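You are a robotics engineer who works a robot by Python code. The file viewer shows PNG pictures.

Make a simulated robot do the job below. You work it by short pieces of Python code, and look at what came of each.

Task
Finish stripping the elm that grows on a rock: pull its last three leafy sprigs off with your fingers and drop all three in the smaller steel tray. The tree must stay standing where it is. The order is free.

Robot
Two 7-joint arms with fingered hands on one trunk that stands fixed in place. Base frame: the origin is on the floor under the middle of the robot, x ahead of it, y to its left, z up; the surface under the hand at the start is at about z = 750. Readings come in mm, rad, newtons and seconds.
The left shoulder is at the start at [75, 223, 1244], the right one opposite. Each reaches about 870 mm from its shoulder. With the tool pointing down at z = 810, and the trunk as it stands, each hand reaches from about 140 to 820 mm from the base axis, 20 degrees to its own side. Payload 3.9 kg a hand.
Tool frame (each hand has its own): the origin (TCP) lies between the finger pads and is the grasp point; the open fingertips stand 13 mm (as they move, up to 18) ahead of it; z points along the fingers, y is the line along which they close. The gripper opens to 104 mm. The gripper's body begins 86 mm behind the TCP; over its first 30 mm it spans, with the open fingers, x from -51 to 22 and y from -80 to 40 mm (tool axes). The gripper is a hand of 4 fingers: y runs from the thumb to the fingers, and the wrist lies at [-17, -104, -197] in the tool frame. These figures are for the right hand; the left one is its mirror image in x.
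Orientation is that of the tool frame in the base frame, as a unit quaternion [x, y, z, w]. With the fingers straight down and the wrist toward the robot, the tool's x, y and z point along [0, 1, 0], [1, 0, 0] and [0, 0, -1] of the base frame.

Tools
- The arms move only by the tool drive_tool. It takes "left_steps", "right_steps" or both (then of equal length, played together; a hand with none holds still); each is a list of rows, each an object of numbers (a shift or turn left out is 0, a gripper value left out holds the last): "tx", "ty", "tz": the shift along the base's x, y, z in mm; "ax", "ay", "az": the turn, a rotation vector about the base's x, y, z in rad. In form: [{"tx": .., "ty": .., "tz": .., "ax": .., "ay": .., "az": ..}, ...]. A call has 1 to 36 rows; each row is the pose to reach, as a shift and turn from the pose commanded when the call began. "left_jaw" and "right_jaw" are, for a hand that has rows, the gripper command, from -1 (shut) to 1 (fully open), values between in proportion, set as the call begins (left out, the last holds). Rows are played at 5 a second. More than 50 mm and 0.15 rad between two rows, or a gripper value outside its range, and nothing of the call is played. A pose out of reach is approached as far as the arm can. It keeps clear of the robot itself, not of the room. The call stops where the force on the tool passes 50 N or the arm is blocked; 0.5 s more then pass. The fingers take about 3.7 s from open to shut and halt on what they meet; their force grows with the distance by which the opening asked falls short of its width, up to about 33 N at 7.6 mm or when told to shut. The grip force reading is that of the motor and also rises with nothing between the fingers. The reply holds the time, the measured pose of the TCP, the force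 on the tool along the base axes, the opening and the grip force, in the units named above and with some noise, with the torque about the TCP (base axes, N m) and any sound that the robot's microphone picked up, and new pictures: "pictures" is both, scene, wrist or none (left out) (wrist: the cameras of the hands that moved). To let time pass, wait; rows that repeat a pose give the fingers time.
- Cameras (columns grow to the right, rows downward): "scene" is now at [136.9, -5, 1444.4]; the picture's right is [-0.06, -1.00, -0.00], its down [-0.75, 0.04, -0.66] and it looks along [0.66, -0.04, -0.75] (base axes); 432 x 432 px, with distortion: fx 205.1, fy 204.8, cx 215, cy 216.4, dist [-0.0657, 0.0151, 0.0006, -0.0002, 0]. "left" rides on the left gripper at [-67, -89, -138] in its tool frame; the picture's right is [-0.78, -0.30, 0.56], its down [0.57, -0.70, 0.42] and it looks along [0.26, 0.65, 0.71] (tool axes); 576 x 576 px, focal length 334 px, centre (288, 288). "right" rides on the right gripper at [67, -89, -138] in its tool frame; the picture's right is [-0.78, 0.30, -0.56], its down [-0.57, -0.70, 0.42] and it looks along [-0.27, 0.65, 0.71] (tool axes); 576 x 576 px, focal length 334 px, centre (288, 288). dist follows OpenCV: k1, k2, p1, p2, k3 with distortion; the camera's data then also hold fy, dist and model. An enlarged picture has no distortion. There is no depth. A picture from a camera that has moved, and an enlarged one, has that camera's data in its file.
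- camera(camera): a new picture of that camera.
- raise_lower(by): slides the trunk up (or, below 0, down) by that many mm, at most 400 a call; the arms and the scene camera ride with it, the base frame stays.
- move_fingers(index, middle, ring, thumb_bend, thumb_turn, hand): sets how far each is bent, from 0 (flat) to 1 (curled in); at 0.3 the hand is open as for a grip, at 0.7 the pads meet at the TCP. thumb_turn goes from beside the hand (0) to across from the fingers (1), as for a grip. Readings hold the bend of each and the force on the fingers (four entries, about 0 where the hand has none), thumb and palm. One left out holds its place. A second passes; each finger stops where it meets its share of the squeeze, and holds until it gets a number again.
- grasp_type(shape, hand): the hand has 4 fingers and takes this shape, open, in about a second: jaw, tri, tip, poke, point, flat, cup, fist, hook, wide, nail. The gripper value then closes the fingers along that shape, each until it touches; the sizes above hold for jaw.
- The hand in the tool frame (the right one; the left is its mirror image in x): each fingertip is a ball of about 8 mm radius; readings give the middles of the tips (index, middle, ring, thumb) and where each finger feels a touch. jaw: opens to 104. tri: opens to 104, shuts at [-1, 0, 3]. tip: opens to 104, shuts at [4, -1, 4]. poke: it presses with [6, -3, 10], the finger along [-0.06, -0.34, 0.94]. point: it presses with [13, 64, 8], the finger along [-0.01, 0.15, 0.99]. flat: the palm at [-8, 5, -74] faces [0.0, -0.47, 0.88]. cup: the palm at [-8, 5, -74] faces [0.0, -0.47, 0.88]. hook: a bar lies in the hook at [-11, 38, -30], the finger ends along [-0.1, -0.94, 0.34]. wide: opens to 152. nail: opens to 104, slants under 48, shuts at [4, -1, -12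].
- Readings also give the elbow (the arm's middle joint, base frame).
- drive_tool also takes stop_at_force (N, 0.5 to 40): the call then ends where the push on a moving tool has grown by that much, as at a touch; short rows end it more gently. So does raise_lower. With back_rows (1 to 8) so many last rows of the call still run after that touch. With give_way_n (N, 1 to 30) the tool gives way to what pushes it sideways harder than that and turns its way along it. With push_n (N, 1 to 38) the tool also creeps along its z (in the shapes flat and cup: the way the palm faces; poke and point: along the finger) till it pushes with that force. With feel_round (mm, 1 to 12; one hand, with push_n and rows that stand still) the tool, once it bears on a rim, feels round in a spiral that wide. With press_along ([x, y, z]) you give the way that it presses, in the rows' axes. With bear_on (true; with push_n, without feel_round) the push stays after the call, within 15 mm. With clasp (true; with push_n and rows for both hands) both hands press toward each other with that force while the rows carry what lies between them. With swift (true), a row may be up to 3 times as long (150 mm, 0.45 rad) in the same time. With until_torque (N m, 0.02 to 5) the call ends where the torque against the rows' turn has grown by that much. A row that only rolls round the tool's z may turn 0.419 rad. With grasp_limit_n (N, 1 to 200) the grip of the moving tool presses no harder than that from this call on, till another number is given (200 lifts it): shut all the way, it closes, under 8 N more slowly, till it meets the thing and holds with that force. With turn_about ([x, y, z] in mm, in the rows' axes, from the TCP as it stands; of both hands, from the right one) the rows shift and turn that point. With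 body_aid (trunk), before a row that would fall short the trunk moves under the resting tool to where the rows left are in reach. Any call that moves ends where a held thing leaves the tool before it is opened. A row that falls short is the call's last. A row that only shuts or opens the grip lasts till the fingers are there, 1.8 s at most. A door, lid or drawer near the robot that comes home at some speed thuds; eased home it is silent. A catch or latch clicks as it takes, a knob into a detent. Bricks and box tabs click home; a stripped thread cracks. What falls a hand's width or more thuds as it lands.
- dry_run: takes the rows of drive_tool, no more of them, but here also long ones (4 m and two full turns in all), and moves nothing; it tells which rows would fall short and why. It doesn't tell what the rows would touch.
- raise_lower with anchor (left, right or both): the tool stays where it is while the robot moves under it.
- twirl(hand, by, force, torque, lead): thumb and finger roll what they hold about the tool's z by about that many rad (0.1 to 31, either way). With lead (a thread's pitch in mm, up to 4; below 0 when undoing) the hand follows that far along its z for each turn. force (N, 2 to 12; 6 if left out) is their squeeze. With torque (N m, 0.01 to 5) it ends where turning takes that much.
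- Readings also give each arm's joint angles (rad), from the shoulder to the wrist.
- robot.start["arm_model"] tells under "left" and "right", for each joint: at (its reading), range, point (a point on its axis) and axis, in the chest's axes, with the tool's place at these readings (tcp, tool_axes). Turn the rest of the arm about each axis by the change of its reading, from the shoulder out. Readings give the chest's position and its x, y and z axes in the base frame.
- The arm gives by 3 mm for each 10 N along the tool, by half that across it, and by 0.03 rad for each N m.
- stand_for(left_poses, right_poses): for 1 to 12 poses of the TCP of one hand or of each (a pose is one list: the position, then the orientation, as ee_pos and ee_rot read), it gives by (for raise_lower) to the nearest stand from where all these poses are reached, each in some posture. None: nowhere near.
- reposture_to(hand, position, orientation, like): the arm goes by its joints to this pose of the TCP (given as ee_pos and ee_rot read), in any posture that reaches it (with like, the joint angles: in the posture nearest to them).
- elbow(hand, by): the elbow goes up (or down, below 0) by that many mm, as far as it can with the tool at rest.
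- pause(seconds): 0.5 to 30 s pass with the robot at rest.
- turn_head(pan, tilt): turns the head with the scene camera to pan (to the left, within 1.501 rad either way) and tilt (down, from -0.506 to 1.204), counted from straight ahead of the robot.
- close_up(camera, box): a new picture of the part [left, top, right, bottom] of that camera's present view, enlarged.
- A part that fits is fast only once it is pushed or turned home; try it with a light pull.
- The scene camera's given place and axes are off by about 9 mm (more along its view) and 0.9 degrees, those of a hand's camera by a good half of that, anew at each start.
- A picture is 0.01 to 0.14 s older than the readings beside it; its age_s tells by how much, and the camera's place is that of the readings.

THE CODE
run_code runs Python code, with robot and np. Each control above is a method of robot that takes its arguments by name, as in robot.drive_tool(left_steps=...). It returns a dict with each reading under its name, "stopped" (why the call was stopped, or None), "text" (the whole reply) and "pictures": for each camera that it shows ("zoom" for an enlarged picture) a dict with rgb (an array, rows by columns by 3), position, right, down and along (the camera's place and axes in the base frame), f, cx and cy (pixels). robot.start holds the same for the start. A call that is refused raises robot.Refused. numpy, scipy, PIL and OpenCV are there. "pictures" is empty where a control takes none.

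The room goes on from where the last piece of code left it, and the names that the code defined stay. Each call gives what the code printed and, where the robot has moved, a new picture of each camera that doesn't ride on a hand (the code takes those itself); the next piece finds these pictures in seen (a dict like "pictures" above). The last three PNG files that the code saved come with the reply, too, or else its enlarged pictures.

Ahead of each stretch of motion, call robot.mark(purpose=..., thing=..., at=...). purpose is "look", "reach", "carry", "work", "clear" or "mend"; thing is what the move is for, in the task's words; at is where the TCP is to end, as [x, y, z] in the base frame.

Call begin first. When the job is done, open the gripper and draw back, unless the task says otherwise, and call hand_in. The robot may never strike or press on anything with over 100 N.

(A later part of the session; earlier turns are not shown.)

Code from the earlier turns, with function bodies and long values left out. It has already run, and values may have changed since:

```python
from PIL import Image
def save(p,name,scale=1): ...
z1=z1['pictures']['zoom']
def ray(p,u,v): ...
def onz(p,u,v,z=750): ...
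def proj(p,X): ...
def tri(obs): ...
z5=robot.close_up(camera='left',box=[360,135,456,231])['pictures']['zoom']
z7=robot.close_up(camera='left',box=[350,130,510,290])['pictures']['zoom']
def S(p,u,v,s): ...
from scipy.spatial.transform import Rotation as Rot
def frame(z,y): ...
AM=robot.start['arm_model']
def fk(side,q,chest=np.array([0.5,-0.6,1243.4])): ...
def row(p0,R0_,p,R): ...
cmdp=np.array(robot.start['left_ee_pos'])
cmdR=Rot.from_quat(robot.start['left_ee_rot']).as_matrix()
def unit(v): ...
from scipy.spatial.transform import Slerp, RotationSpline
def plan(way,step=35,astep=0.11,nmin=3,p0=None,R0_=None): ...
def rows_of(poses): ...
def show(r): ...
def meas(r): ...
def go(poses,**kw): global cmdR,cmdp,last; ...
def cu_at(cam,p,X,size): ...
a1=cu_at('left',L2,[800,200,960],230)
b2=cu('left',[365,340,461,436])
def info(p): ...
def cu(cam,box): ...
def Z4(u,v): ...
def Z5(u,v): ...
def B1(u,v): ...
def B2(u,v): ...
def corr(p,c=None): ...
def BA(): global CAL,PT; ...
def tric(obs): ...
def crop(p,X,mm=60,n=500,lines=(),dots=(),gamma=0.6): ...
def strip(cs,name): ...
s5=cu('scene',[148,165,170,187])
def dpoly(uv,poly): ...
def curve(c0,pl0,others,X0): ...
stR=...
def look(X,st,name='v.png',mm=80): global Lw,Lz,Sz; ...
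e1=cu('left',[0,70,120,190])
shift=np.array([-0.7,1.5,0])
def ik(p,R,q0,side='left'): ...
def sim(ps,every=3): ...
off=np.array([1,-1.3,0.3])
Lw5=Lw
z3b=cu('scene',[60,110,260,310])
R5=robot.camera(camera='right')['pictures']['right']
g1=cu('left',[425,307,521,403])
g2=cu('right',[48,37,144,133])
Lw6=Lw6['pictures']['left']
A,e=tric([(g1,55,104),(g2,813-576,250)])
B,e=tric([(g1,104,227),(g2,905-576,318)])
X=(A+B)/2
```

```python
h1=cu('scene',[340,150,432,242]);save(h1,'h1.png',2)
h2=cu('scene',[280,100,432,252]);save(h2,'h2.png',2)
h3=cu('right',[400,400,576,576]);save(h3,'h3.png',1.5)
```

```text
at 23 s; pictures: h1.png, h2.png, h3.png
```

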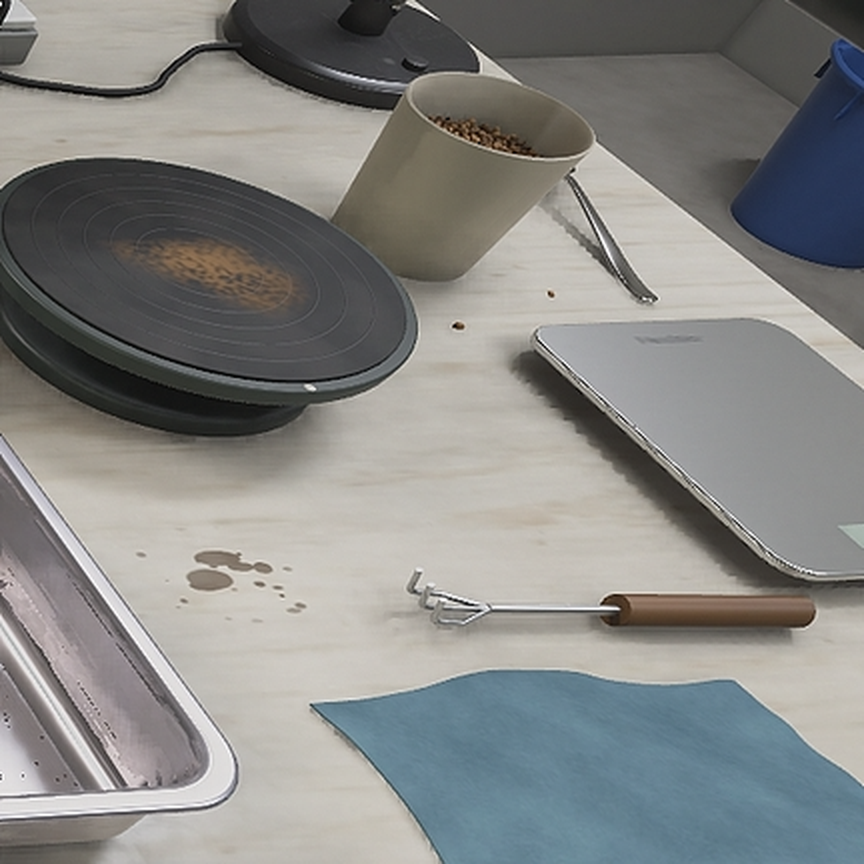

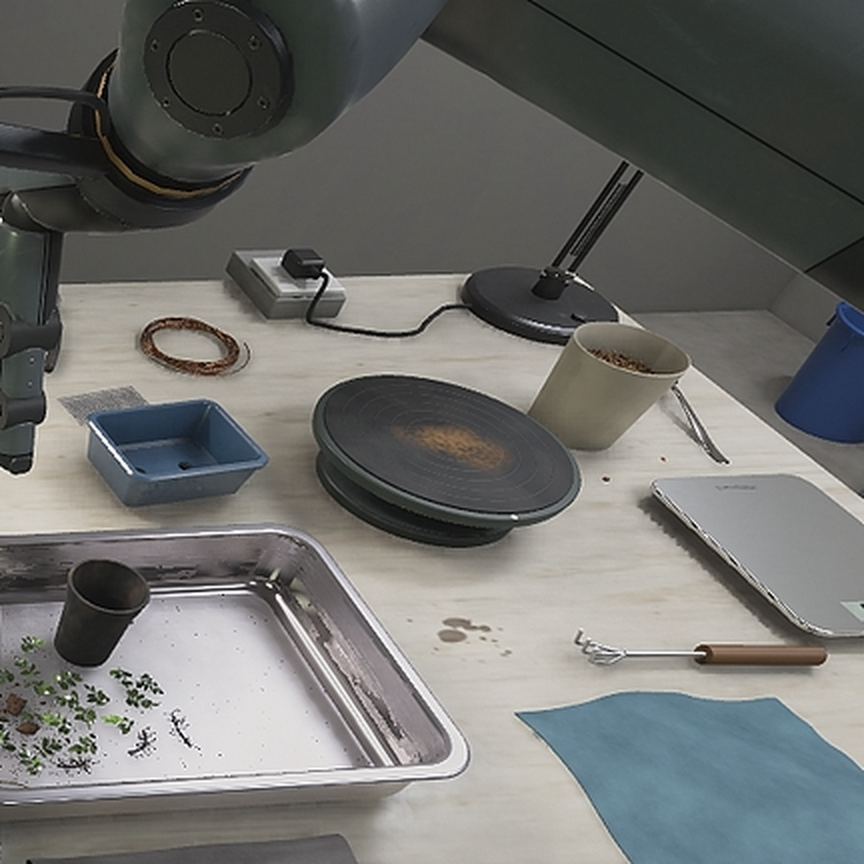

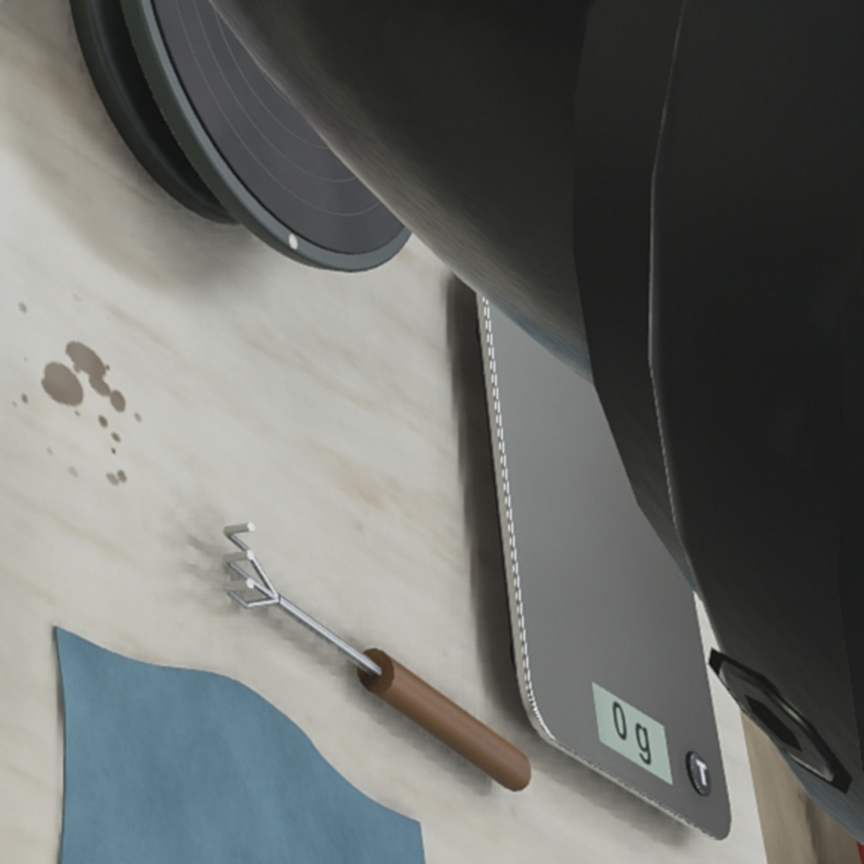

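```python
h4=cu('right',[85,130,325,370]);save(h4,'h4.png',1.5)
h5=cu('scene',[275,220,365,310]);save(h5,'h5.png',2)
h6=cu('scene',[105,205,185,285]);save(h6,'h6.png',2)
```

```text
at 23 s; pictures: h4.png, h5.png, h6.png
```

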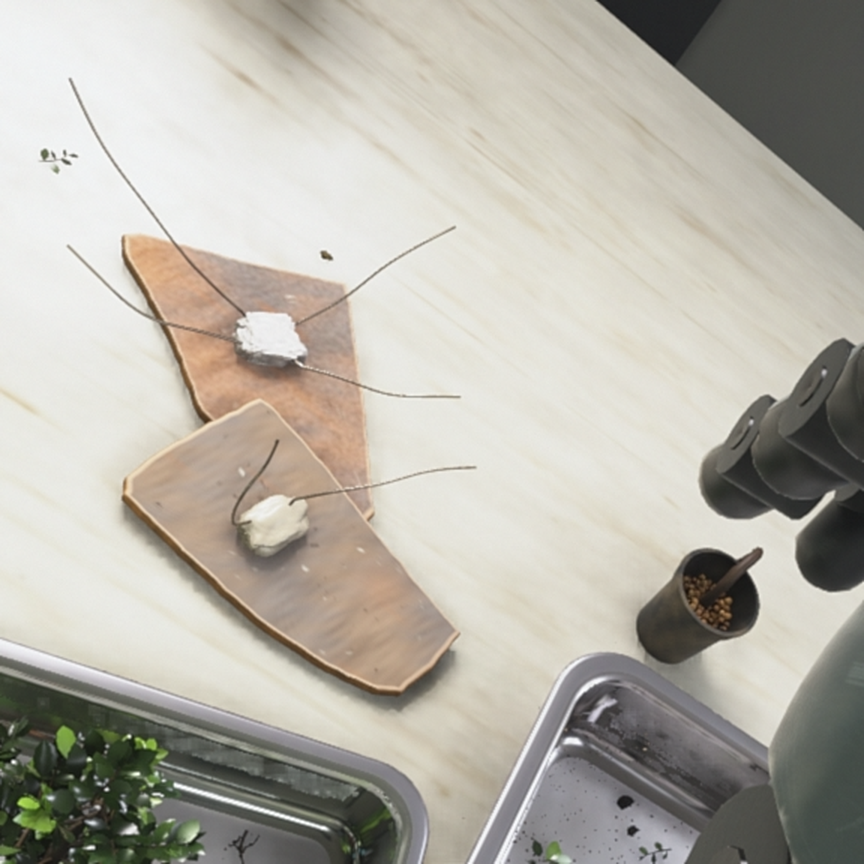

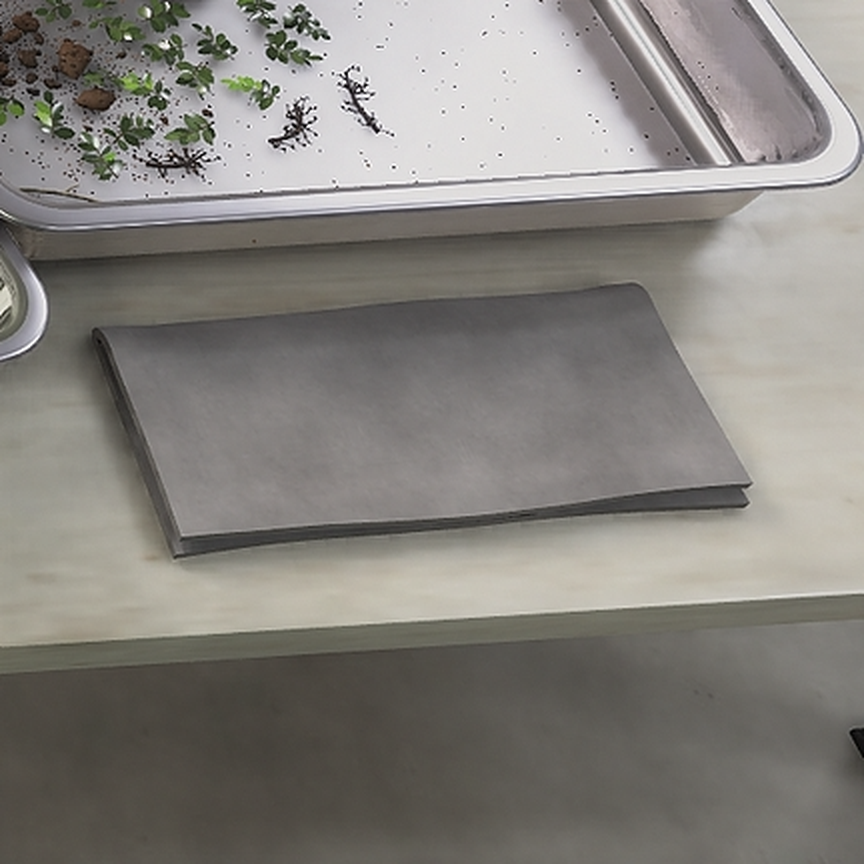

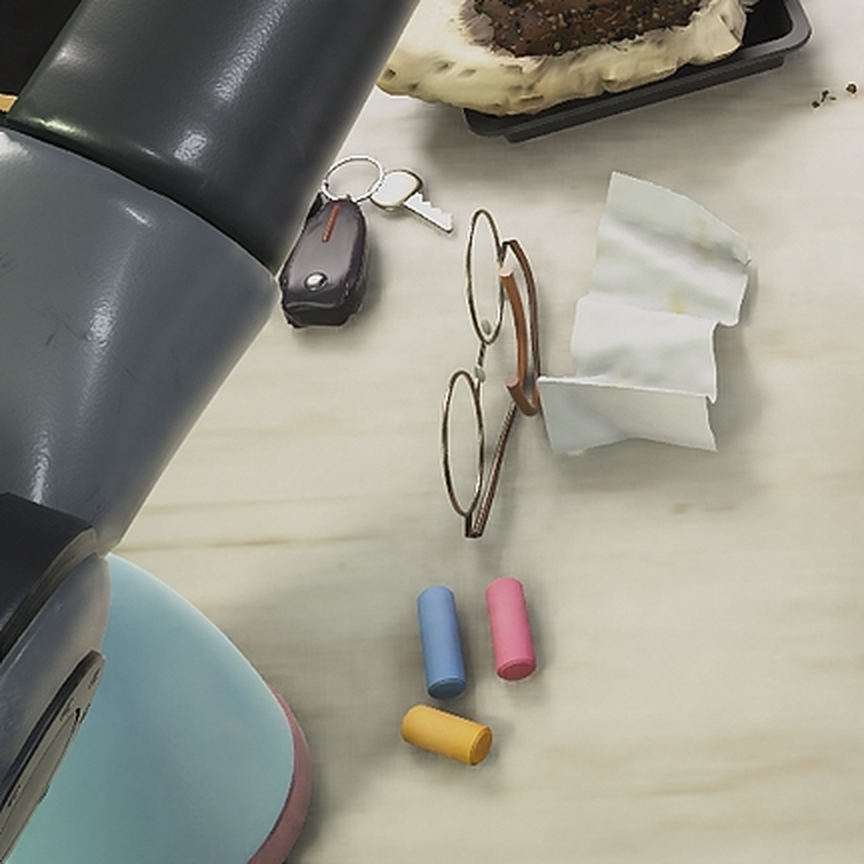

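```python
def oz(p,u,v,s,z): return onz(*S(corr(p),u,v,s),z)
print('rake handle end',*tric([S(h1,812,611,2),S(h3,522,778,1.5)]),oz(h1,812,611,2,759),oz(h3,522,778,1.5,759))
print('rake handle start',*tric([S(h1,617,609,2),S(h3,376,669,1.5)]),oz(h1,617,609,2,759),oz(h3,376,669,1.5,759))
print('rake fork',*tric([S(h1,490,609,2),S(h3,277,599,1.5)]),oz(h1,490,609,2,759),oz(h3,277,599,1.5,759))
print('rake tine far',*tric([S(h1,419,571,2),S(h3,251,527,1.5)]))
print('rake tine near',*tric([S(h1,441,603,2),S(h3,251,584,1.5)]))
print('rake tine near bend',*tric([S(h1,433,621,2),S(h3,228,592,1.5)]))
print('cloth',[oz(h5,*uv,2,757) for uv in [(95,330),(645,285),(750,495),(175,550)]])
print('slab2',[oz(h4,*uv,1.5,765) for uv in [(124,485),(260,400),(458,633),(400,688)]])
print('slab1',[oz(h4,*uv,1.5,757) for uv in [(123,238),(345,285),(372,512),(205,415)]])
print('glasses',[oz(h6,*uv,2,757) for uv in [(480,210),(475,535)]])
print('bluecloth',[oz(h1,*uv,2,751) for uv in [(310,704),(735,680)]])
lo,hi=np.array(AM['left']['range']).T
from scipy.optimize import minimize
for tp in ([0,0,4],[-13,64,8],[0,105,-19]):
  best=None
  for k in range(10):
    s=minimize(lambda q:-(fk('left',q)[0]+fk('left',q)[1]@tp)[0],np.random.uniform(lo,hi),bounds=list(zip(lo,hi)))
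    if best is None or s.fun<best.fun: best=s
  p,R,pts=fk('left',best.x);print(tp,best.x,p+R@tp,pts[5],pts[6],R.T@(pts[5]-p),R.T@(pts[6]-p))
```

```text
rake handle end [  689.14 -1049.     773.83] [1.8, 1.8] [  699.62 -1069.01   759.  ] [  696.05 -1078.93   759.  ]
rake handle start [ 699.74 -950.57  769.27] [1.6, 1.6] [ 706.8  -962.33  759.  ] [ 704.89 -969.73  759.  ]
rake fork [ 704.13 -882.62  768.47] [1.7, 1.7] [ 710.54 -892.25  759.  ] [ 709.04 -899.26  759.  ]
rake tine far [ 717.54 -839.19  786.85] [2.0, 2.0]
rake tine near [ 695.85 -838.08  786.14] [2.8, 2.8]
rake tine near bend [ 692.47 -838.68  775.23] [2.4, 2.4]
cloth [array([ 535.11, -303.01,  757.  ]), array([ 543.82, -552.1 ,  757.  ]), array([ 444.99, -545.81,  757.  ]), array([ 435.47, -305.53,  757.  ])]
slab2 [array([784.84, -29.85, 765.  ]), array([867.68, -48.82, 765.  ]), array([ 818.26, -195.01,  765.  ]), array([ 774.06, -184.71,  765.  ])]
slab1 [array([907.99,  53.37, 757.  ]), array([972.92, -40.29, 757.  ]), array([ 855.43, -125.44,  757.  ]), array([846.84, -33.33, 757.  ])]
glasses [array([721.42, 249.13, 757.  ]), array([565.58, 227.11, 757.  ])]
bluecloth [array([ 657.46, -761.87,  751.  ]), array([  660.95, -1000.18,   751.  ])]
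[0, 0, 4] [ 1.57  0.4  -1.59  0.33  1.57  0.   -1.99] [ 960.85  216.55 1263.02] [ 734.32  227.15 1266.46] [ 787.93  215.18 1262.58] [  16.83 -104.54 -196.57] [  16.79  -71.37 -152.61]
[-13, 64, 8] [ 1.57  0.4  -1.58  0.3   1.57  0.    2.77] [ 999.69  216.54 1263.06] [ 733.84  237.05 1269.65] [ 787.79  226.59 1266.26] [  16.75 -104.54 -196.57] [  16.79  -71.37 -152.61]
[0, 105, -19] [ 1.57  0.4  -1.59  0.35  1.57  0.    1.85] [1009.58  216.55 1263.01] [ 734.46  221.22 1264.53] [ 787.84  208.33 1260.44] [  16.74 -104.5  -196.59] [  16.79  -71.37 -152.61]
at 23 s; pictures: none, as the robot has not moved
```

```python
c6=cu_at('left',Lw6,[815,180,950],96)
z6b=cu('right',[0,20,96,116])
XR=np.array([818,183,950.])
cr2=[crop(p,XR,80,n=700,lines=[stR+(shift if p is c6 or p is z6b or p is e1 else 0)]) for p in (s5,z5,b2,c6,z6b,e1)]
Image.fromarray(np.vstack([np.hstack([c['rgb'] for c in cr2[:2]]),np.hstack([c['rgb'] for c in cr2[2:4]])])).save('a.png')
strip(cr2[4:],'b.png')
top_view=cu('left',[180,300,380,500]);save(top_view,'c.png',1.5)
```

```text
at 23 s; pictures: a.png, b.png, c.png
```

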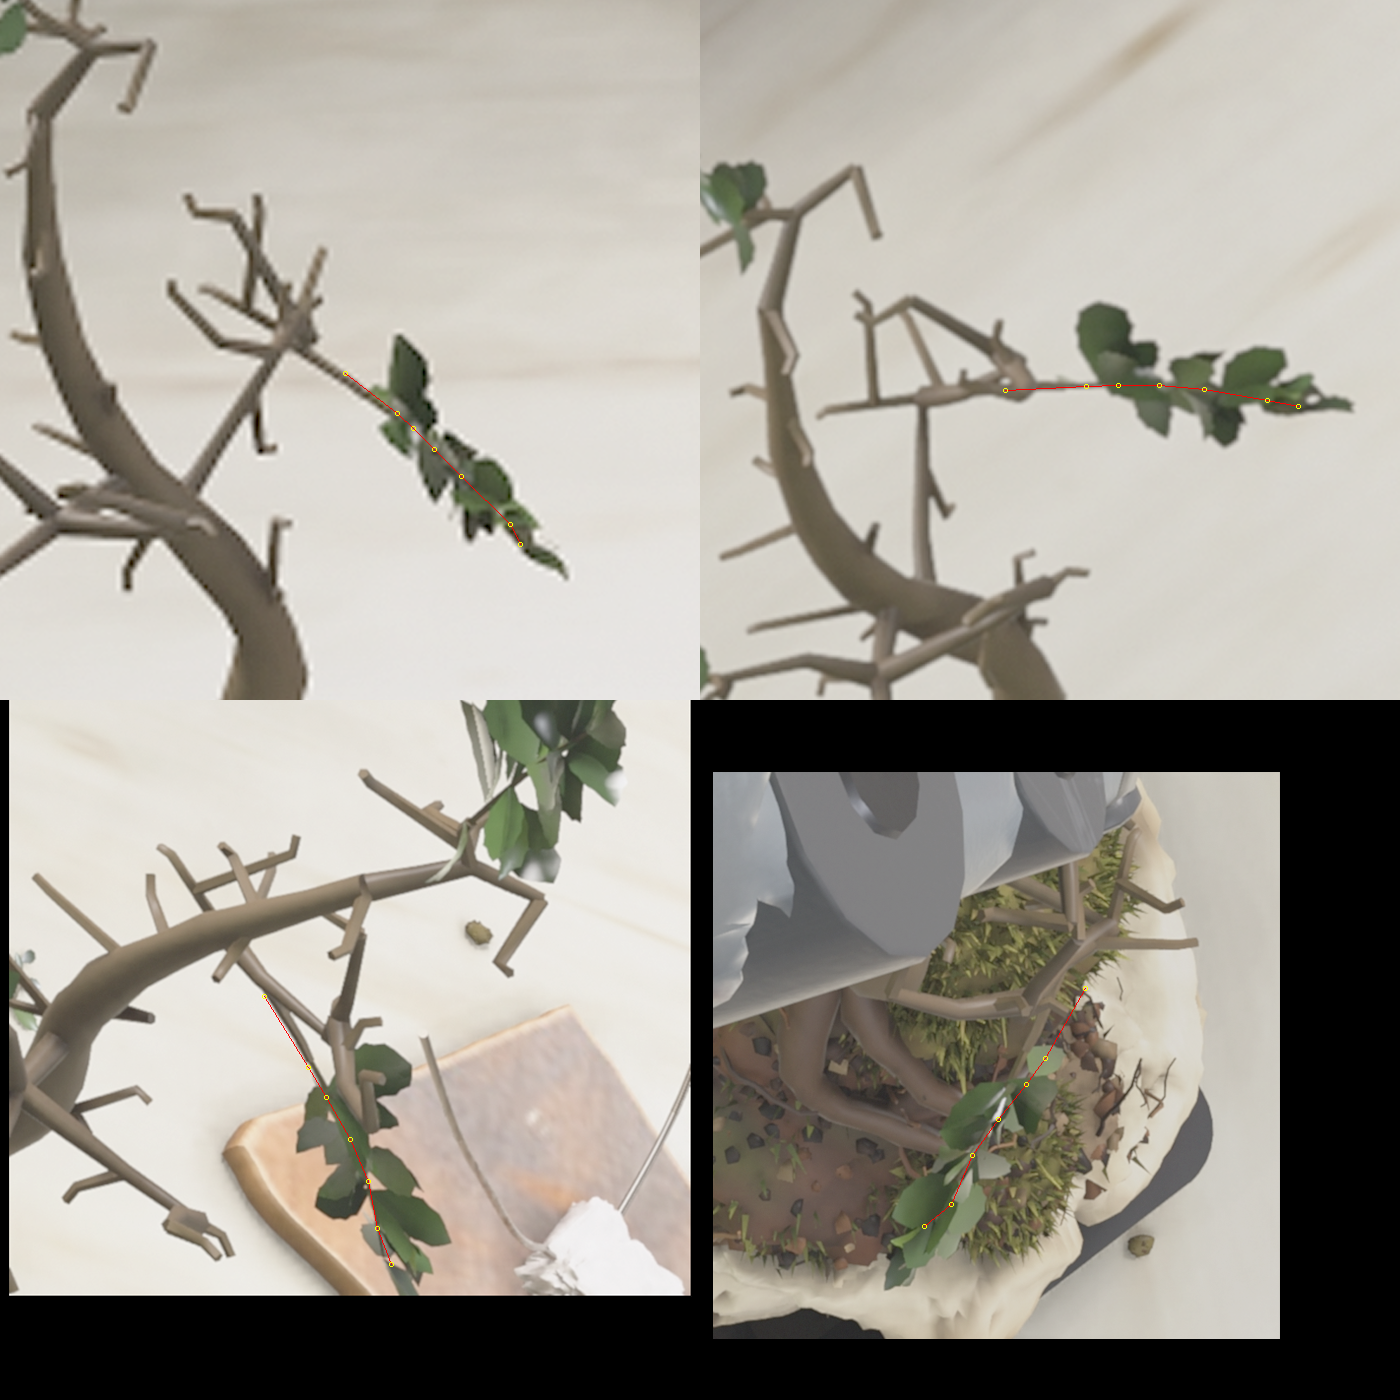

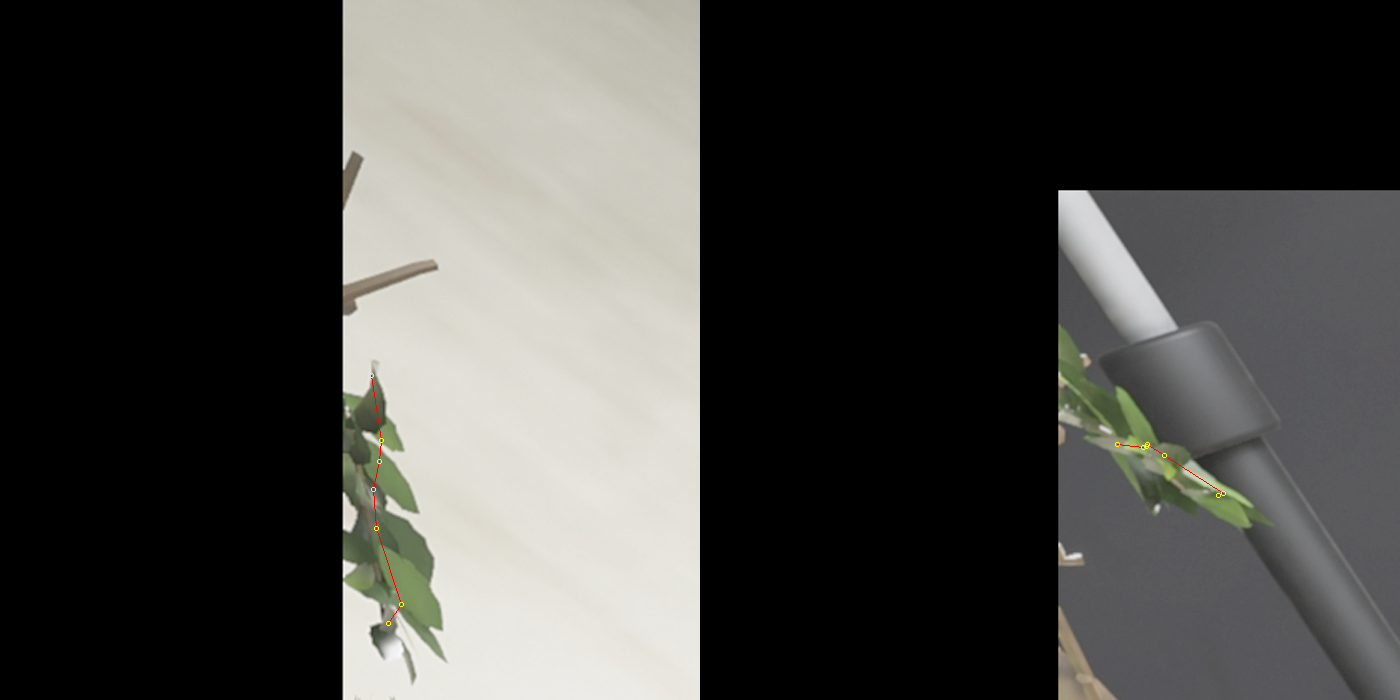

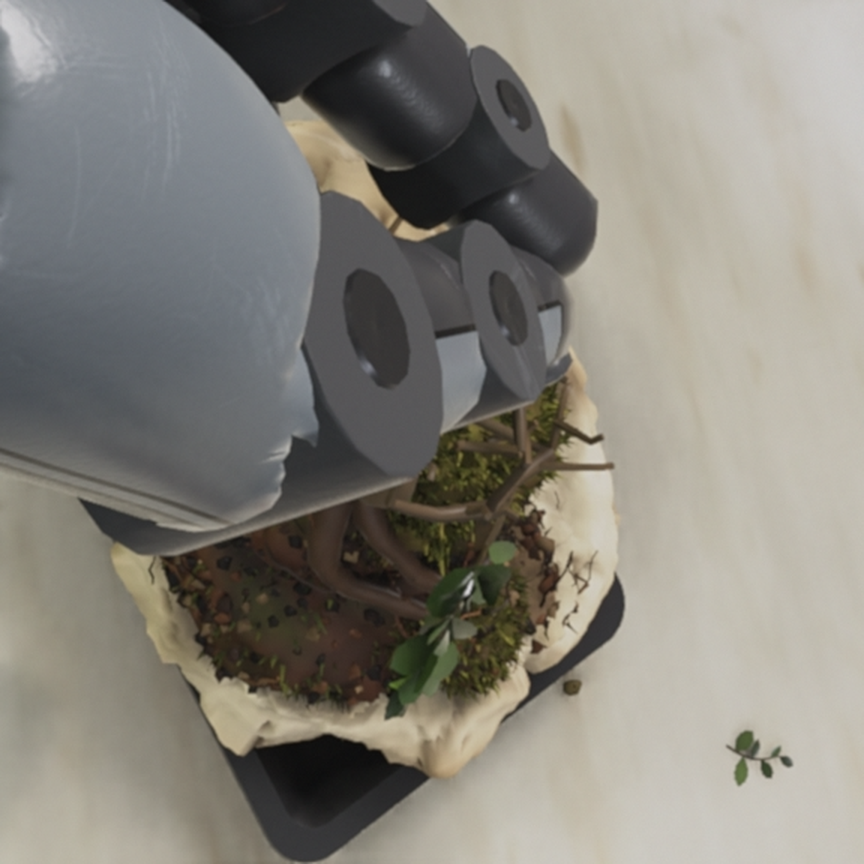

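```python
stR2=curve(cr2[3],[(345,325),(322,365),(306,398),(292,425),(272,455),(252,490),(228,525),(205,555)],[(cr2[4],[(330,345),(345,395),(355,445),(365,485),(375,525),(382,570),(388,610),(400,645)]),(cr2[5],[(345,395),(365,412),(400,433),(430,447),(455,460),(485,480),(515,497),(545,510)])],[812,172,938])
print('tip',*tric([(cr2[3],188,588),(cr2[4],413,684),(cr2[5],573,525)]))
tw={'tw_tip':[(cr2[0],322,250),(cr2[1],298,323),(cr2[2],383,377)],
'tw_elbow':[(cr2[0],305,340),(cr2[1],325,393),(cr2[2],368,428)],
'tw_mid':[(cr2[1],308,362),(cr2[2],335,330)],
'tw_up':[(cr2[0],258,198),(cr2[1],210,298),(cr2[2],361,234)],
'tw_up2':[(cr2[0],188,197),(cr2[1],157,293),(cr2[2],296,138)],
'tw_left':[(cr2[0],171,284),(cr2[1],120,415),(cr2[2],162,148)],
'tw_root':[(cr2[0],275,350),(cr2[1],222,398),(cr2[2],235,238)],
}
for k,v in tw.items(): print(k,*tric(v))
for k,a,b in [('front elbow',(193,293),(368,428)),('mid',(325,305),(335,330)),('up small',(300,303),(380,322)),('far',(497,242),(272,170))]:
    o,d=ray(corr(cr2[3]),*a);o2,d2=ray(corr(cr2[2]),*b);o2=o2+shift
    t=np.linalg.lstsq(np.stack([d,-d2],1),o2-o,rcond=None)[0];print(k,o+t[0]*d,np.linalg.norm(o+t[0]*d-o2-t[1]*d2))
print('far twig',*tric([(cr2[3],497,242),(cr2[4],436,264)]))
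# rock
print('rock knob',*tric([S(top_view,445,772,1.5),(z1,311,300),S(z7,604,385,1.5)]))
print('rock right near',*tric([S(top_view,240,755,1.5),S(z7,650,505,1.5),S(a1,248,745,1.5)]))
print('rock left',*tric([(z1,105,335),S(z7,203,655,1.5)]), *tric([(z1,110,365),S(z7,285,778,1.5)]))
print('tray corner',*tric([S(top_view,305,860,1.5),S(z7,708,455,1.5),S(a1,315,730,1.5)]))
```

```text
[820.02 185.37 941.93] [3.46 0.43]
[816.69 181.64 940.26] [3.01 0.69]
[814.4  178.46 938.45] [4.79 0.85]
[812.46 175.88 936.82] [5.14 1.47]
[809.74 173.15 935.18] [2.67 1.33]
[806.94 169.88 933.41] [4.74 1.92]
[803.61 166.78 932.  ] [1.26 0.02]
[800.28 164.37 932.11] [12.3   2.49]
tip [799.03 161.11 929.44] [1.0, 1.2, 0.8]
tw_tip [813.64 185.86 962.1 ] [4.9, 2.2, 4.4]
tw_elbow [807.21 187.45 957.4 ] [2.8, 2.8, 2.1]
tw_mid [817.46 187.77 953.33] [0.1, 0.1]
tw_up [824.18 191.91 964.82] [1.7, 1.0, 1.0]
tw_up2 [831.48 198.47 963.21] [2.1, 2.7, 1.7]
tw_left [835.8  205.38 947.42] [0.9, 1.3, 0.8]
tw_root [830.1  194.14 943.51] [1.7, 0.9, 1.0]
front elbow [799.1  193.02 962.68] 1.9211778928047116
mid [815.44 188.4  953.  ] 1.6657869388583273
up small [810.45 189.49 962.44] 3.551605731563715
far [839.58 190.45 945.99] 0.1811781559240434
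far twig [838.52 190.51 949.21] [0.0, 0.0]
rock knob [831.03 127.5  792.44] [0.6, 0.8, 1.2]
rock right near [784.26 143.82 783.71] [1.3, 0.7, 0.9]
rock left [823.24 298.26 786.38] [16.0, 16.0] [783.23 295.9  770.67] [1.2, 1.2]
tray corner [796.41 115.48 772.81] [0.8, 0.9, 0.8]
at 23 s; pictures: none, as the robot has not moved
```

```python
def seg(a,b,r,r2=None,ds=4):
    a=np.array(a,float);b=np.array(b,float);n=max(2,int(np.linalg.norm(b-a)/ds)+1);t=np.linspace(0,1,n)[:,None]
    return np.c_[a+(b-a)*t,r+((r if r2 is None else r2)-r)*t]
def chain(pts,r): return np.vstack([seg(a,b,r) for a,b in zip(pts[:-1],pts[1:])])
TREE=np.vstack([chain([(812,200,850),(818,216,882),(812,202,910),(815,208,935),(818,212,955),(812,209,982),(815,203,993)],6),
 chain([(815,203,993),(813,196,994),(805,199,991)],1.5),chain([(815,203,993),(819,217,995)],1.5),chain([(815,203,993),(814,209,1000)],1.5),
 chain([(815,208,925),(830,195,944),(816,188.5,953),(808,188,958),(799,193,963)],1.5),chain([(816,188,953),(824,193,965),(831,199,963)],1.5),chain([(839,190,948),(830,195,944),(835,207,947)],1.5),
 chain([(806,218,936),(792,197,944)],2),chain([(806,218,936),(806,236,951)],1.5),chain([(806,218,936),(788,226,939),(793,239,938),(788,244,932)],1.5),chain([(788,226,939),(780,222,940)],1.5),chain([(812,200,918),(815,195,927)],1),
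 chain([(818,212,945),(826,224,947)],1),chain([(818,212,935),(828,225,933)],1)])
def handmodel(gap,shape='tri',side='left'):
    h=gap/2+8;o=[]
    o.append(chain([(-14,15,-88),(-12,0.4*h+32,-45),(-10,0.75*h+18,-18),(-9,h,4)],11)[:-3]);o.append([[-9,h,4,8]])
    if shape in('tri','jaw'): o.append(chain([(10,18,-88),(11,0.4*h+34,-45),(11,0.75*h+18,-18),(11,h,4)],11)[:-3]);o.append([[11,h,4,8]])
    else: o.append(chain([(10,18,-88),(11,32,-40),(11,8,-28),(11,-3,-48)],11))
    if shape=='jaw': o.append(chain([(36,15,-90),(35,0.4*h+32,-48),(33,0.75*h+18,-22),(32,h,0)],11)[:-3]);o.append([[32,h,0,8]])
    else: o.append(chain([(36,15,-90),(35,28,-45),(32,5,-33),(30,-7,-54)],11))
    o+= [[[0,-h,3,9]],seg((0,-h-4,-18),(0,-0.6*h-22,-48),12,15),seg((0,-0.6*h-22,-48),(0,-35,-95),15,24)]
    o+= [seg((x,5,-92),(x*0.5+8,-50,-135),22,28) for x in (-3,13,29)]
    o+= [seg((17,-71,-153),(17,-104,-197),48,58),seg((17,-80,-160),(-67,-89,-138),15,22)]
    o=np.vstack(o)
    if side=='right': o[:,0]*=-1
    return o
def clear(H,p,R,O):
    W=p+H[:,:3]@R.T;d=np.linalg.norm(W[:,None]-O[None,:,:3],axis=-1)-H[:,3:4]-O[None,:,3];i,j=np.unravel_index(d.argmin(),d.shape)
    return round(d[i,j],1),H[i,:3].round(),O[j,:3].round()
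aR=unit([-0.62,-0.69,-0.37]);GR=np.array([808.7,171.8,934.7])
RR=frame([0.68,0.68,-0.25],[0.72,-0.69,0.08]);PINT=np.array([1,0,3.])
tgt=GR-RR@PINT;print(RR.T@aR,tgt)
RMid=frame([0.75,0.25,-0.6],[0.6,0.1,0.8])
ps=plan([(cmdp-45*cmdR[:,2],Slerp([0,1],Rot.from_matrix([cmdR,RMid]))(0.12).as_matrix()),(np.array([735,165,1025]),RMid),(tgt-off-50*RR[:,2],RR)],step=40,astep=0.14)
H=handmodel(26)
print(len(ps),robot.dry_run(left_steps=rows_of(ps+[(tgt,RR)]))['text'])
for i,(p,R) in enumerate(ps+[(tgt,RR)]):
    if i%2==0 or i==len(ps): print(i,clear(handmodel(max(26,104-5.6*i)),p,R,TREE))
sim(ps+[(tgt,RR)])
```

```text
[-0.59  0.   -0.8 ] [806.53 169.51 934.49]
25 every row is in reach
left fingertips at the last pose, as now bent (base frame): [[811.0, 170.0, 927.0], [773.0, 143.0, 957.0], [768.0, 144.0, 977.0], [805.0, 176.0, 935.0]]
0 (np.float64(48.7), array([11., 60.,  4.]), array([806., 236., 951.]))
2 (np.float64(69.2), array([  0., -54.,   3.]), array([805., 199., 991.]))
4 (np.float64(69.2), array([  0., -49.,   3.]), array([805., 199., 991.]))
6 (np.float64(72.4), array([-9., 43.,  4.]), array([ 814.,  209., 1000.]))
8 (np.float64(67.7), array([-9., 38.,  4.]), array([ 814.,  209., 1000.]))
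10 (np.float64(68.6), array([-9., 32.,  4.]), array([ 814.,  209., 1000.]))
12 (np.float64(68.8), array([11., 26.,  4.]), array([805., 199., 991.]))
14 (np.float64(67.7), array([11., 21.,  4.]), array([805., 199., 991.]))
16 (np.float64(63.4), array([11., 21.,  4.]), array([805., 199., 991.]))
18 (np.float64(58.7), array([11., 21.,  4.]), array([805., 199., 991.]))
20 (np.float64(56.1), array([11., 21.,  4.]), array([799., 193., 963.]))
22 (np.float64(47.1), array([  0., -21.,   3.]), array([792., 197., 944.]))
24 (np.float64(44.3), array([  0., -21.,   3.]), array([792., 197., 944.]))
25 (np.float64(5.3), array([  0., -21.,   3.]), array([792., 197., 944.]))
0 [ 798.  220. 1026.] [ 0.87  0.23 -0.29  1.1  -0.09 -1.42  2.32] 0.0 el [ 325.  241. 1086.] wr [ 650.  171. 1185.] cam [ 751.  190. 1194.]
3 [ 765.  228. 1049.] [ 0.75  0.33 -0.41  1.35 -0.21 -1.47  2.12] 0.0 el [ 301.  275. 1063.] wr [ 603.  159. 1187.] cam [ 705.  156. 1200.]
6 [ 749.  213. 1046.] [ 0.68  0.43 -0.59  1.45 -0.35 -1.39  1.97] 0.0 el [ 284.  303. 1055.] wr [ 570.  134. 1152.] cam [ 669.  106. 1161.]
9 [ 740.  191. 1038.] [ 0.66  0.53 -0.77  1.49 -0.49 -1.29  1.84] 0.0 el [ 275.  328. 1058.] wr [ 543.  117. 1112.] cam [ 634.   68. 1110.]
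12 [ 735.  170. 1029.] [ 0.67  0.63 -0.93  1.49 -0.64 -1.16  1.72] 0.0 el [ 272.  351. 1069.] wr [ 524.  116. 1075.] cam [ 604.   54. 1054.]
15 [ 737.  158. 1016.] [ 0.74  0.68 -1.06  1.47 -0.66 -1.09  1.47] 0.0 el [ 282.  359. 1086.] wr [ 522.  113. 1059.] cam [ 592.   56. 1009.]
18 [746. 148. 993.] [ 0.83  0.66 -1.19  1.38 -0.6  -1.05  1.15] 0.0 el [ 300.  347. 1100.] wr [ 533.  100. 1044.] cam [592.  63. 967.]
21 [761. 140. 963.] [ 0.92  0.59 -1.33  1.23 -0.52 -0.99  0.83] 0.0 el [ 318.  323. 1109.] wr [ 552.   85. 1019.] cam [599.  78. 927.]
24 [771. 137. 947.] [ 0.97  0.54 -1.4   1.12 -0.48 -0.96  0.68] 0.0 el [ 327.  305. 1111.] wr [ 564.   78. 1004.] cam [605.  88. 910.]
25 [807. 170. 934.] [ 0.99  0.5  -1.42  0.9  -0.52 -0.8   0.79] 0.0 el [ 333.  293. 1114.] wr [599. 111. 992.] cam [640. 121. 897.]
at 23 s; pictures: scene
```

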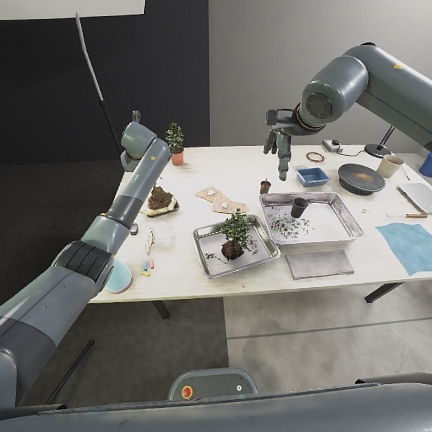

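```python
robot.mark(purpose='reach',thing='right leafy sprig of the elm',at=tgt.tolist())
r=robot.grasp_type(shape='tri',hand='left');show(r)
r=go(ps,left_jaw=-0.5);r6=r
PIN=PINT
look(GR,[stR2],mm=110);save(Lw,'l.png',1.5)
Lw7,Lz7=Lw,Lz
```

```text
clock: 23.7
left_ee_pos: [804.3, 217.3, 1019.6]
left_ee_rot: [-0.074, 0.91, -0.182, 0.364]
left_wrist_force: [0.4, 0.2, 0.4]
left_wrist_torque: [-0.02, -0.01, -0.02]
left_finger_gap: 94.0
left_gripper_force: 0.0
left_shape: tri
left_bend: [0.33, 0.33, 0.95, 0.34, 0.98]
left_finger forces: [0.0, 0.1, 0.1, 0.0, 0.0, 0.0]
left_fingertips: [[-11.2, 56.0, 3.5], [11.1, 55.8, 4.0], [30.1, -7.1, -53.9], [-0.2, -55.6, 2.1]]
left_joint angles: [0.897, 0.216, -0.284, 1.038, -0.08, -1.389, 2.344]
left_elbow: [328.3, 238.4, 1091.6]
chest position: [0.6, -0.7, 1243.6]
clock: 29.3
left_ee_pos: [773.0, 136.8, 947.2]
left_ee_rot: [0.717, 0.334, 0.575, -0.208]
left_wrist_force: [-0.2, 0.8, 0.6]
left_wrist_torque: [-0.03, 0.03, -0.03]
left_finger_gap: 24.8
left_gripper_force: 0.1
left_shape: tri
left_bend: [0.6, 0.6, 0.95, 0.61, 1.0]
left_finger forces: [0.1, 0.1, 0.1, 0.0, 0.1, 0.0]
left_fingertips: [[-9.0, 19.8, 4.4], [11.0, 20.7, 3.8], [30.1, -7.1, -53.9], [0.0, -21.9, 2.8]]
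left_joint angles: [0.955, 0.531, -1.379, 1.108, -0.497, -0.942, 0.681]
left_elbow: [326.7, 303.7, 1110.9]
left joints allow a turn about the tool's z of: [1.571, -1.047]
chest position: [0.5, -0.6, 1243.7]
pinch at [775.17 139.09 947.41]
at 29 s; pictures: scene, v.png, l.png
```

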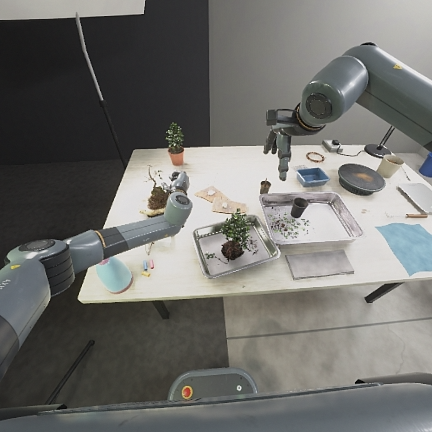

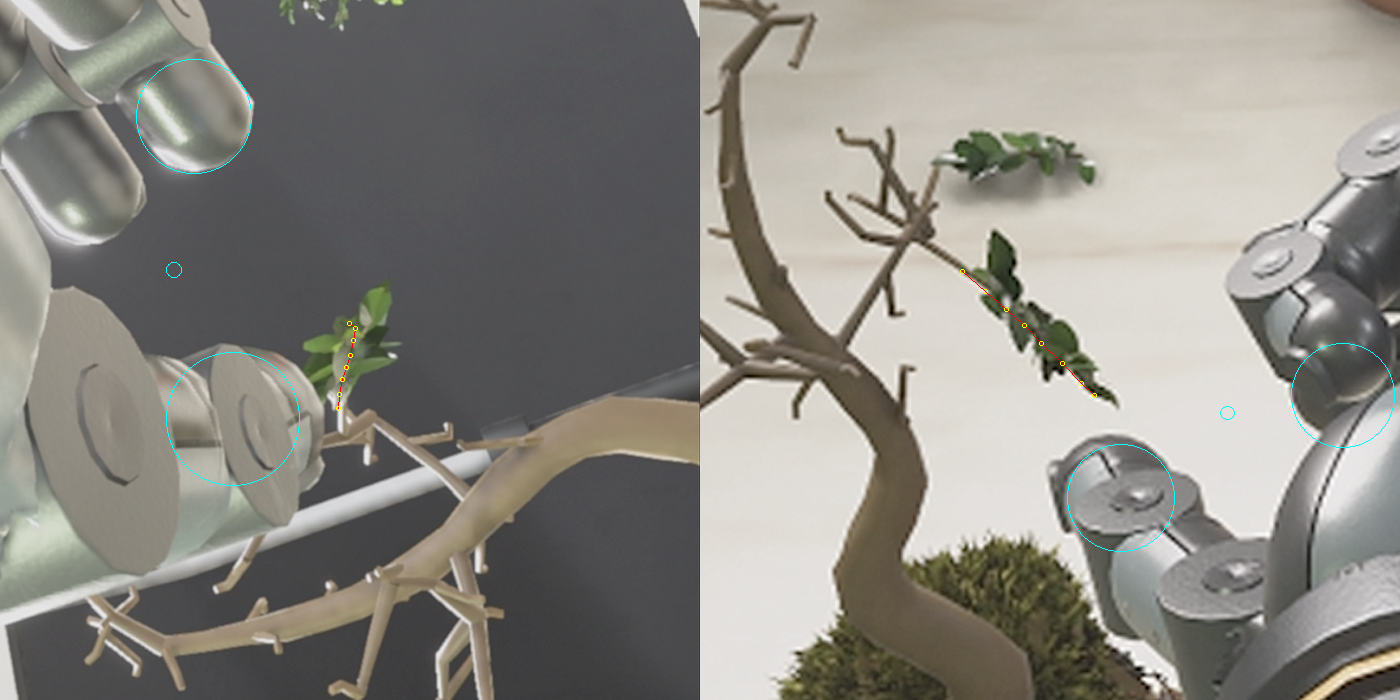

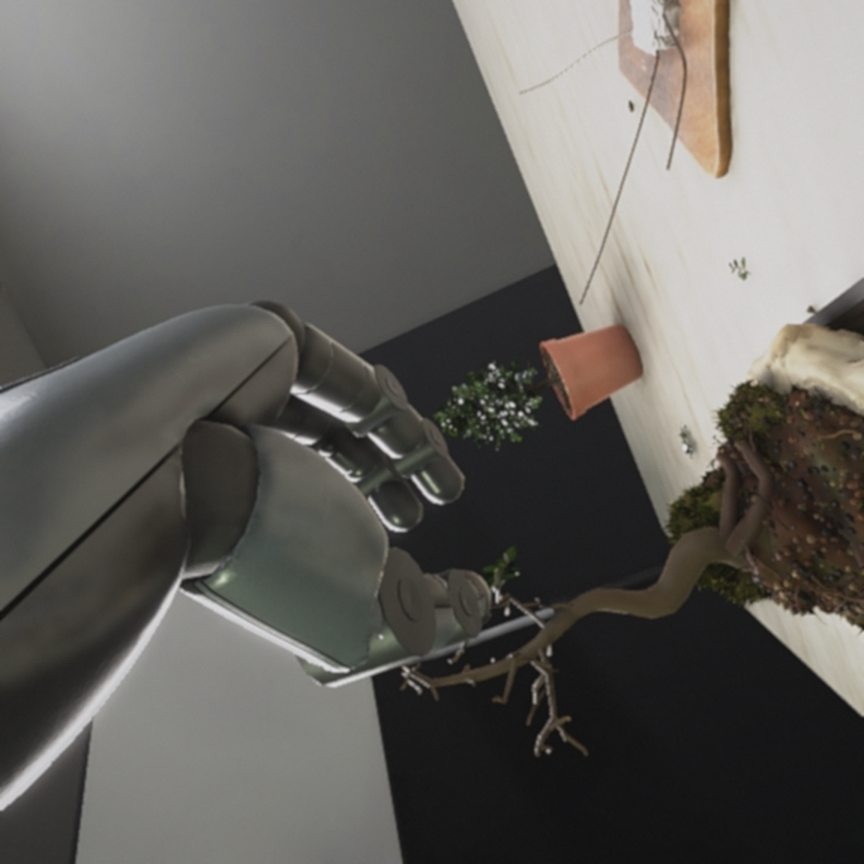

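```python
fl7=cu('left',[410,245,506,341])
off=meas(last)[0]-cmdp;print(off)
r=go(plan([(tgt-off,RR)],step=16))
look(GR,[stR2],mm=80);print(GR)
```

```text
[1.69 0.21 0.43]
clock: 30.8
left_ee_pos: [805.8, 169.2, 933.6]
left_ee_rot: [0.717, 0.334, 0.576, -0.208]
left_wrist_force: [-0.4, -0.4, -0.1]
left_wrist_torque: [0.02, -0.01, 0.02]
left_finger_gap: 24.8
left_gripper_force: 0.0
left_shape: tri
left_bend: [0.6, 0.6, 0.95, 0.61, 1.0]
left_finger forces: [0.0, 0.1, 0.1, 0.0, 0.0, 0.0]
left_fingertips: [[-9.0, 19.8, 4.4], [11.0, 20.7, 3.8], [30.1, -7.1, -53.9], [0.0, -21.9, 2.8]]
left_joint angles: [0.991, 0.501, -1.421, 0.904, -0.532, -0.801, 0.801]
left_elbow: [334.4, 294.6, 1114.2]
left joints allow a turn about the tool's z of: [1.396, -0.698]
chest position: [0.6, -0.7, 1243.4]
pinch at [807.97 171.49 933.81]
[808.7 171.8 934.7]
at 31 s; pictures: scene, v.png
```

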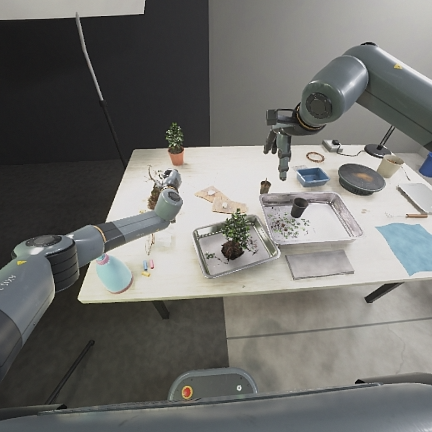

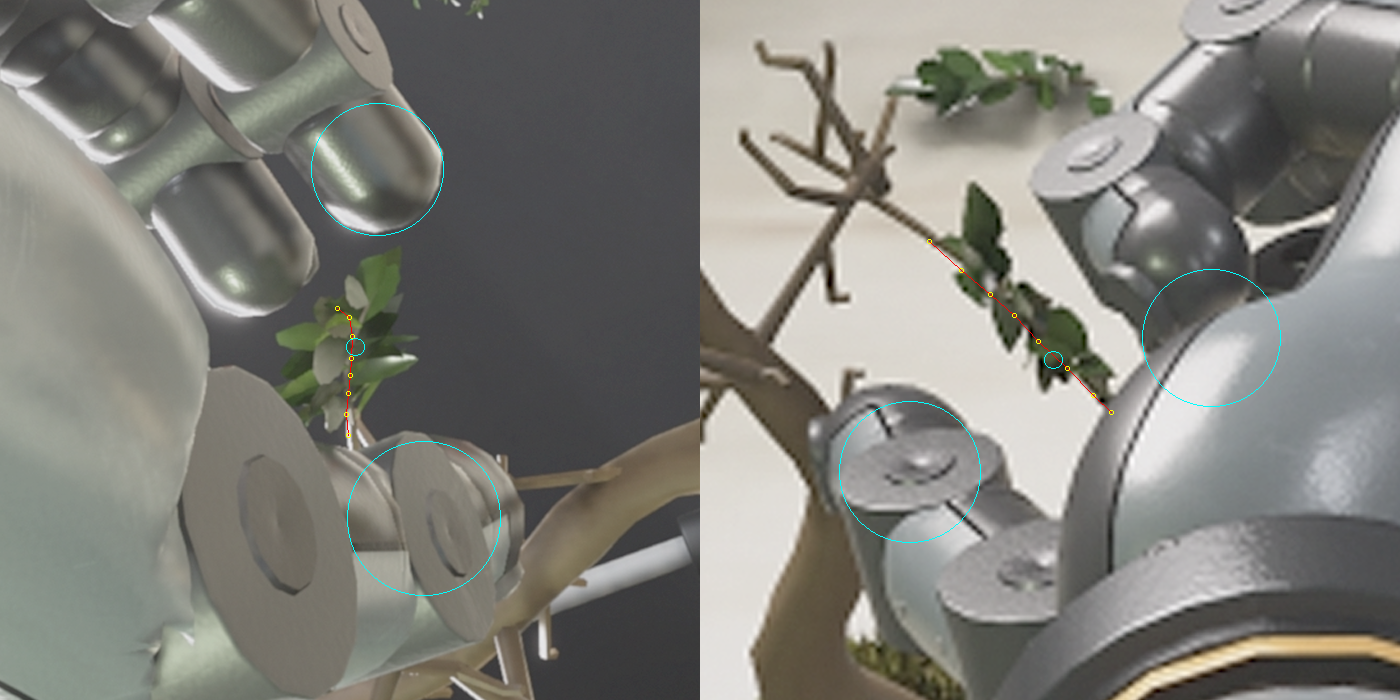

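```python
pp=cmdp+np.array([1.6,1.2,1.0])
r=go([(pp,RR)]*7,left_jaw=-1,grasp_limit_n=10)
look(GR,[stR2],mm=80)
p,R=meas(last);print((stR2-p)@R)
```

```text
clock: 33.4
left_ee_pos: [807.8, 171.4, 934.6]
left_ee_rot: [0.718, 0.333, 0.575, -0.208]
left_wrist_force: [-0.2, -0.8, -0.9]
left_mean force: [0.81, -0.54, 0.04]
left_wrist_torque: [-0.02, 0.01, 0.01]
left_finger_gap: 2.0
left_gripper_force: 10.1
left_shape: tri
left_bend: [0.68, 0.69, 1.0, 0.69, 1.0]
left_finger forces: [5.2, 5.8, 0.0, 0.0, 9.8, 0.0]
left_fingertips: [[-7.9, 10.0, 3.7], [10.8, 7.7, 5.0], [30.0, -6.2, -63.3], [0.3, -10.0, 2.5]]
left_touch: [[-7.3, 4.7, 3.4], [10.3, 2.8, 4.7], -, [0.6, -3.5, 2.2]]
left_joint angles: [0.993, 0.504, -1.419, 0.901, -0.531, -0.794, 0.803]
left_elbow: [332.1, 294.9, 1115.5]
left joints allow a turn about the tool's z of: [1.396, -0.698]
chest position: [0.9, -0.8, 1243.4]
pinch at [809.98 173.68 934.81]
[[11.84 -0.28 16.06]
 [ 8.94 -0.23 11.65]
 [ 6.17  0.17  8.37]
 [ 3.75  0.43  5.69]
 [ 1.21  0.23  2.37]
 [-1.61  0.33 -1.33]
 [-4.1  -0.03 -5.36]
 [-4.96 -0.74 -9.33]]
at 33 s; pictures: scene, v.png
```

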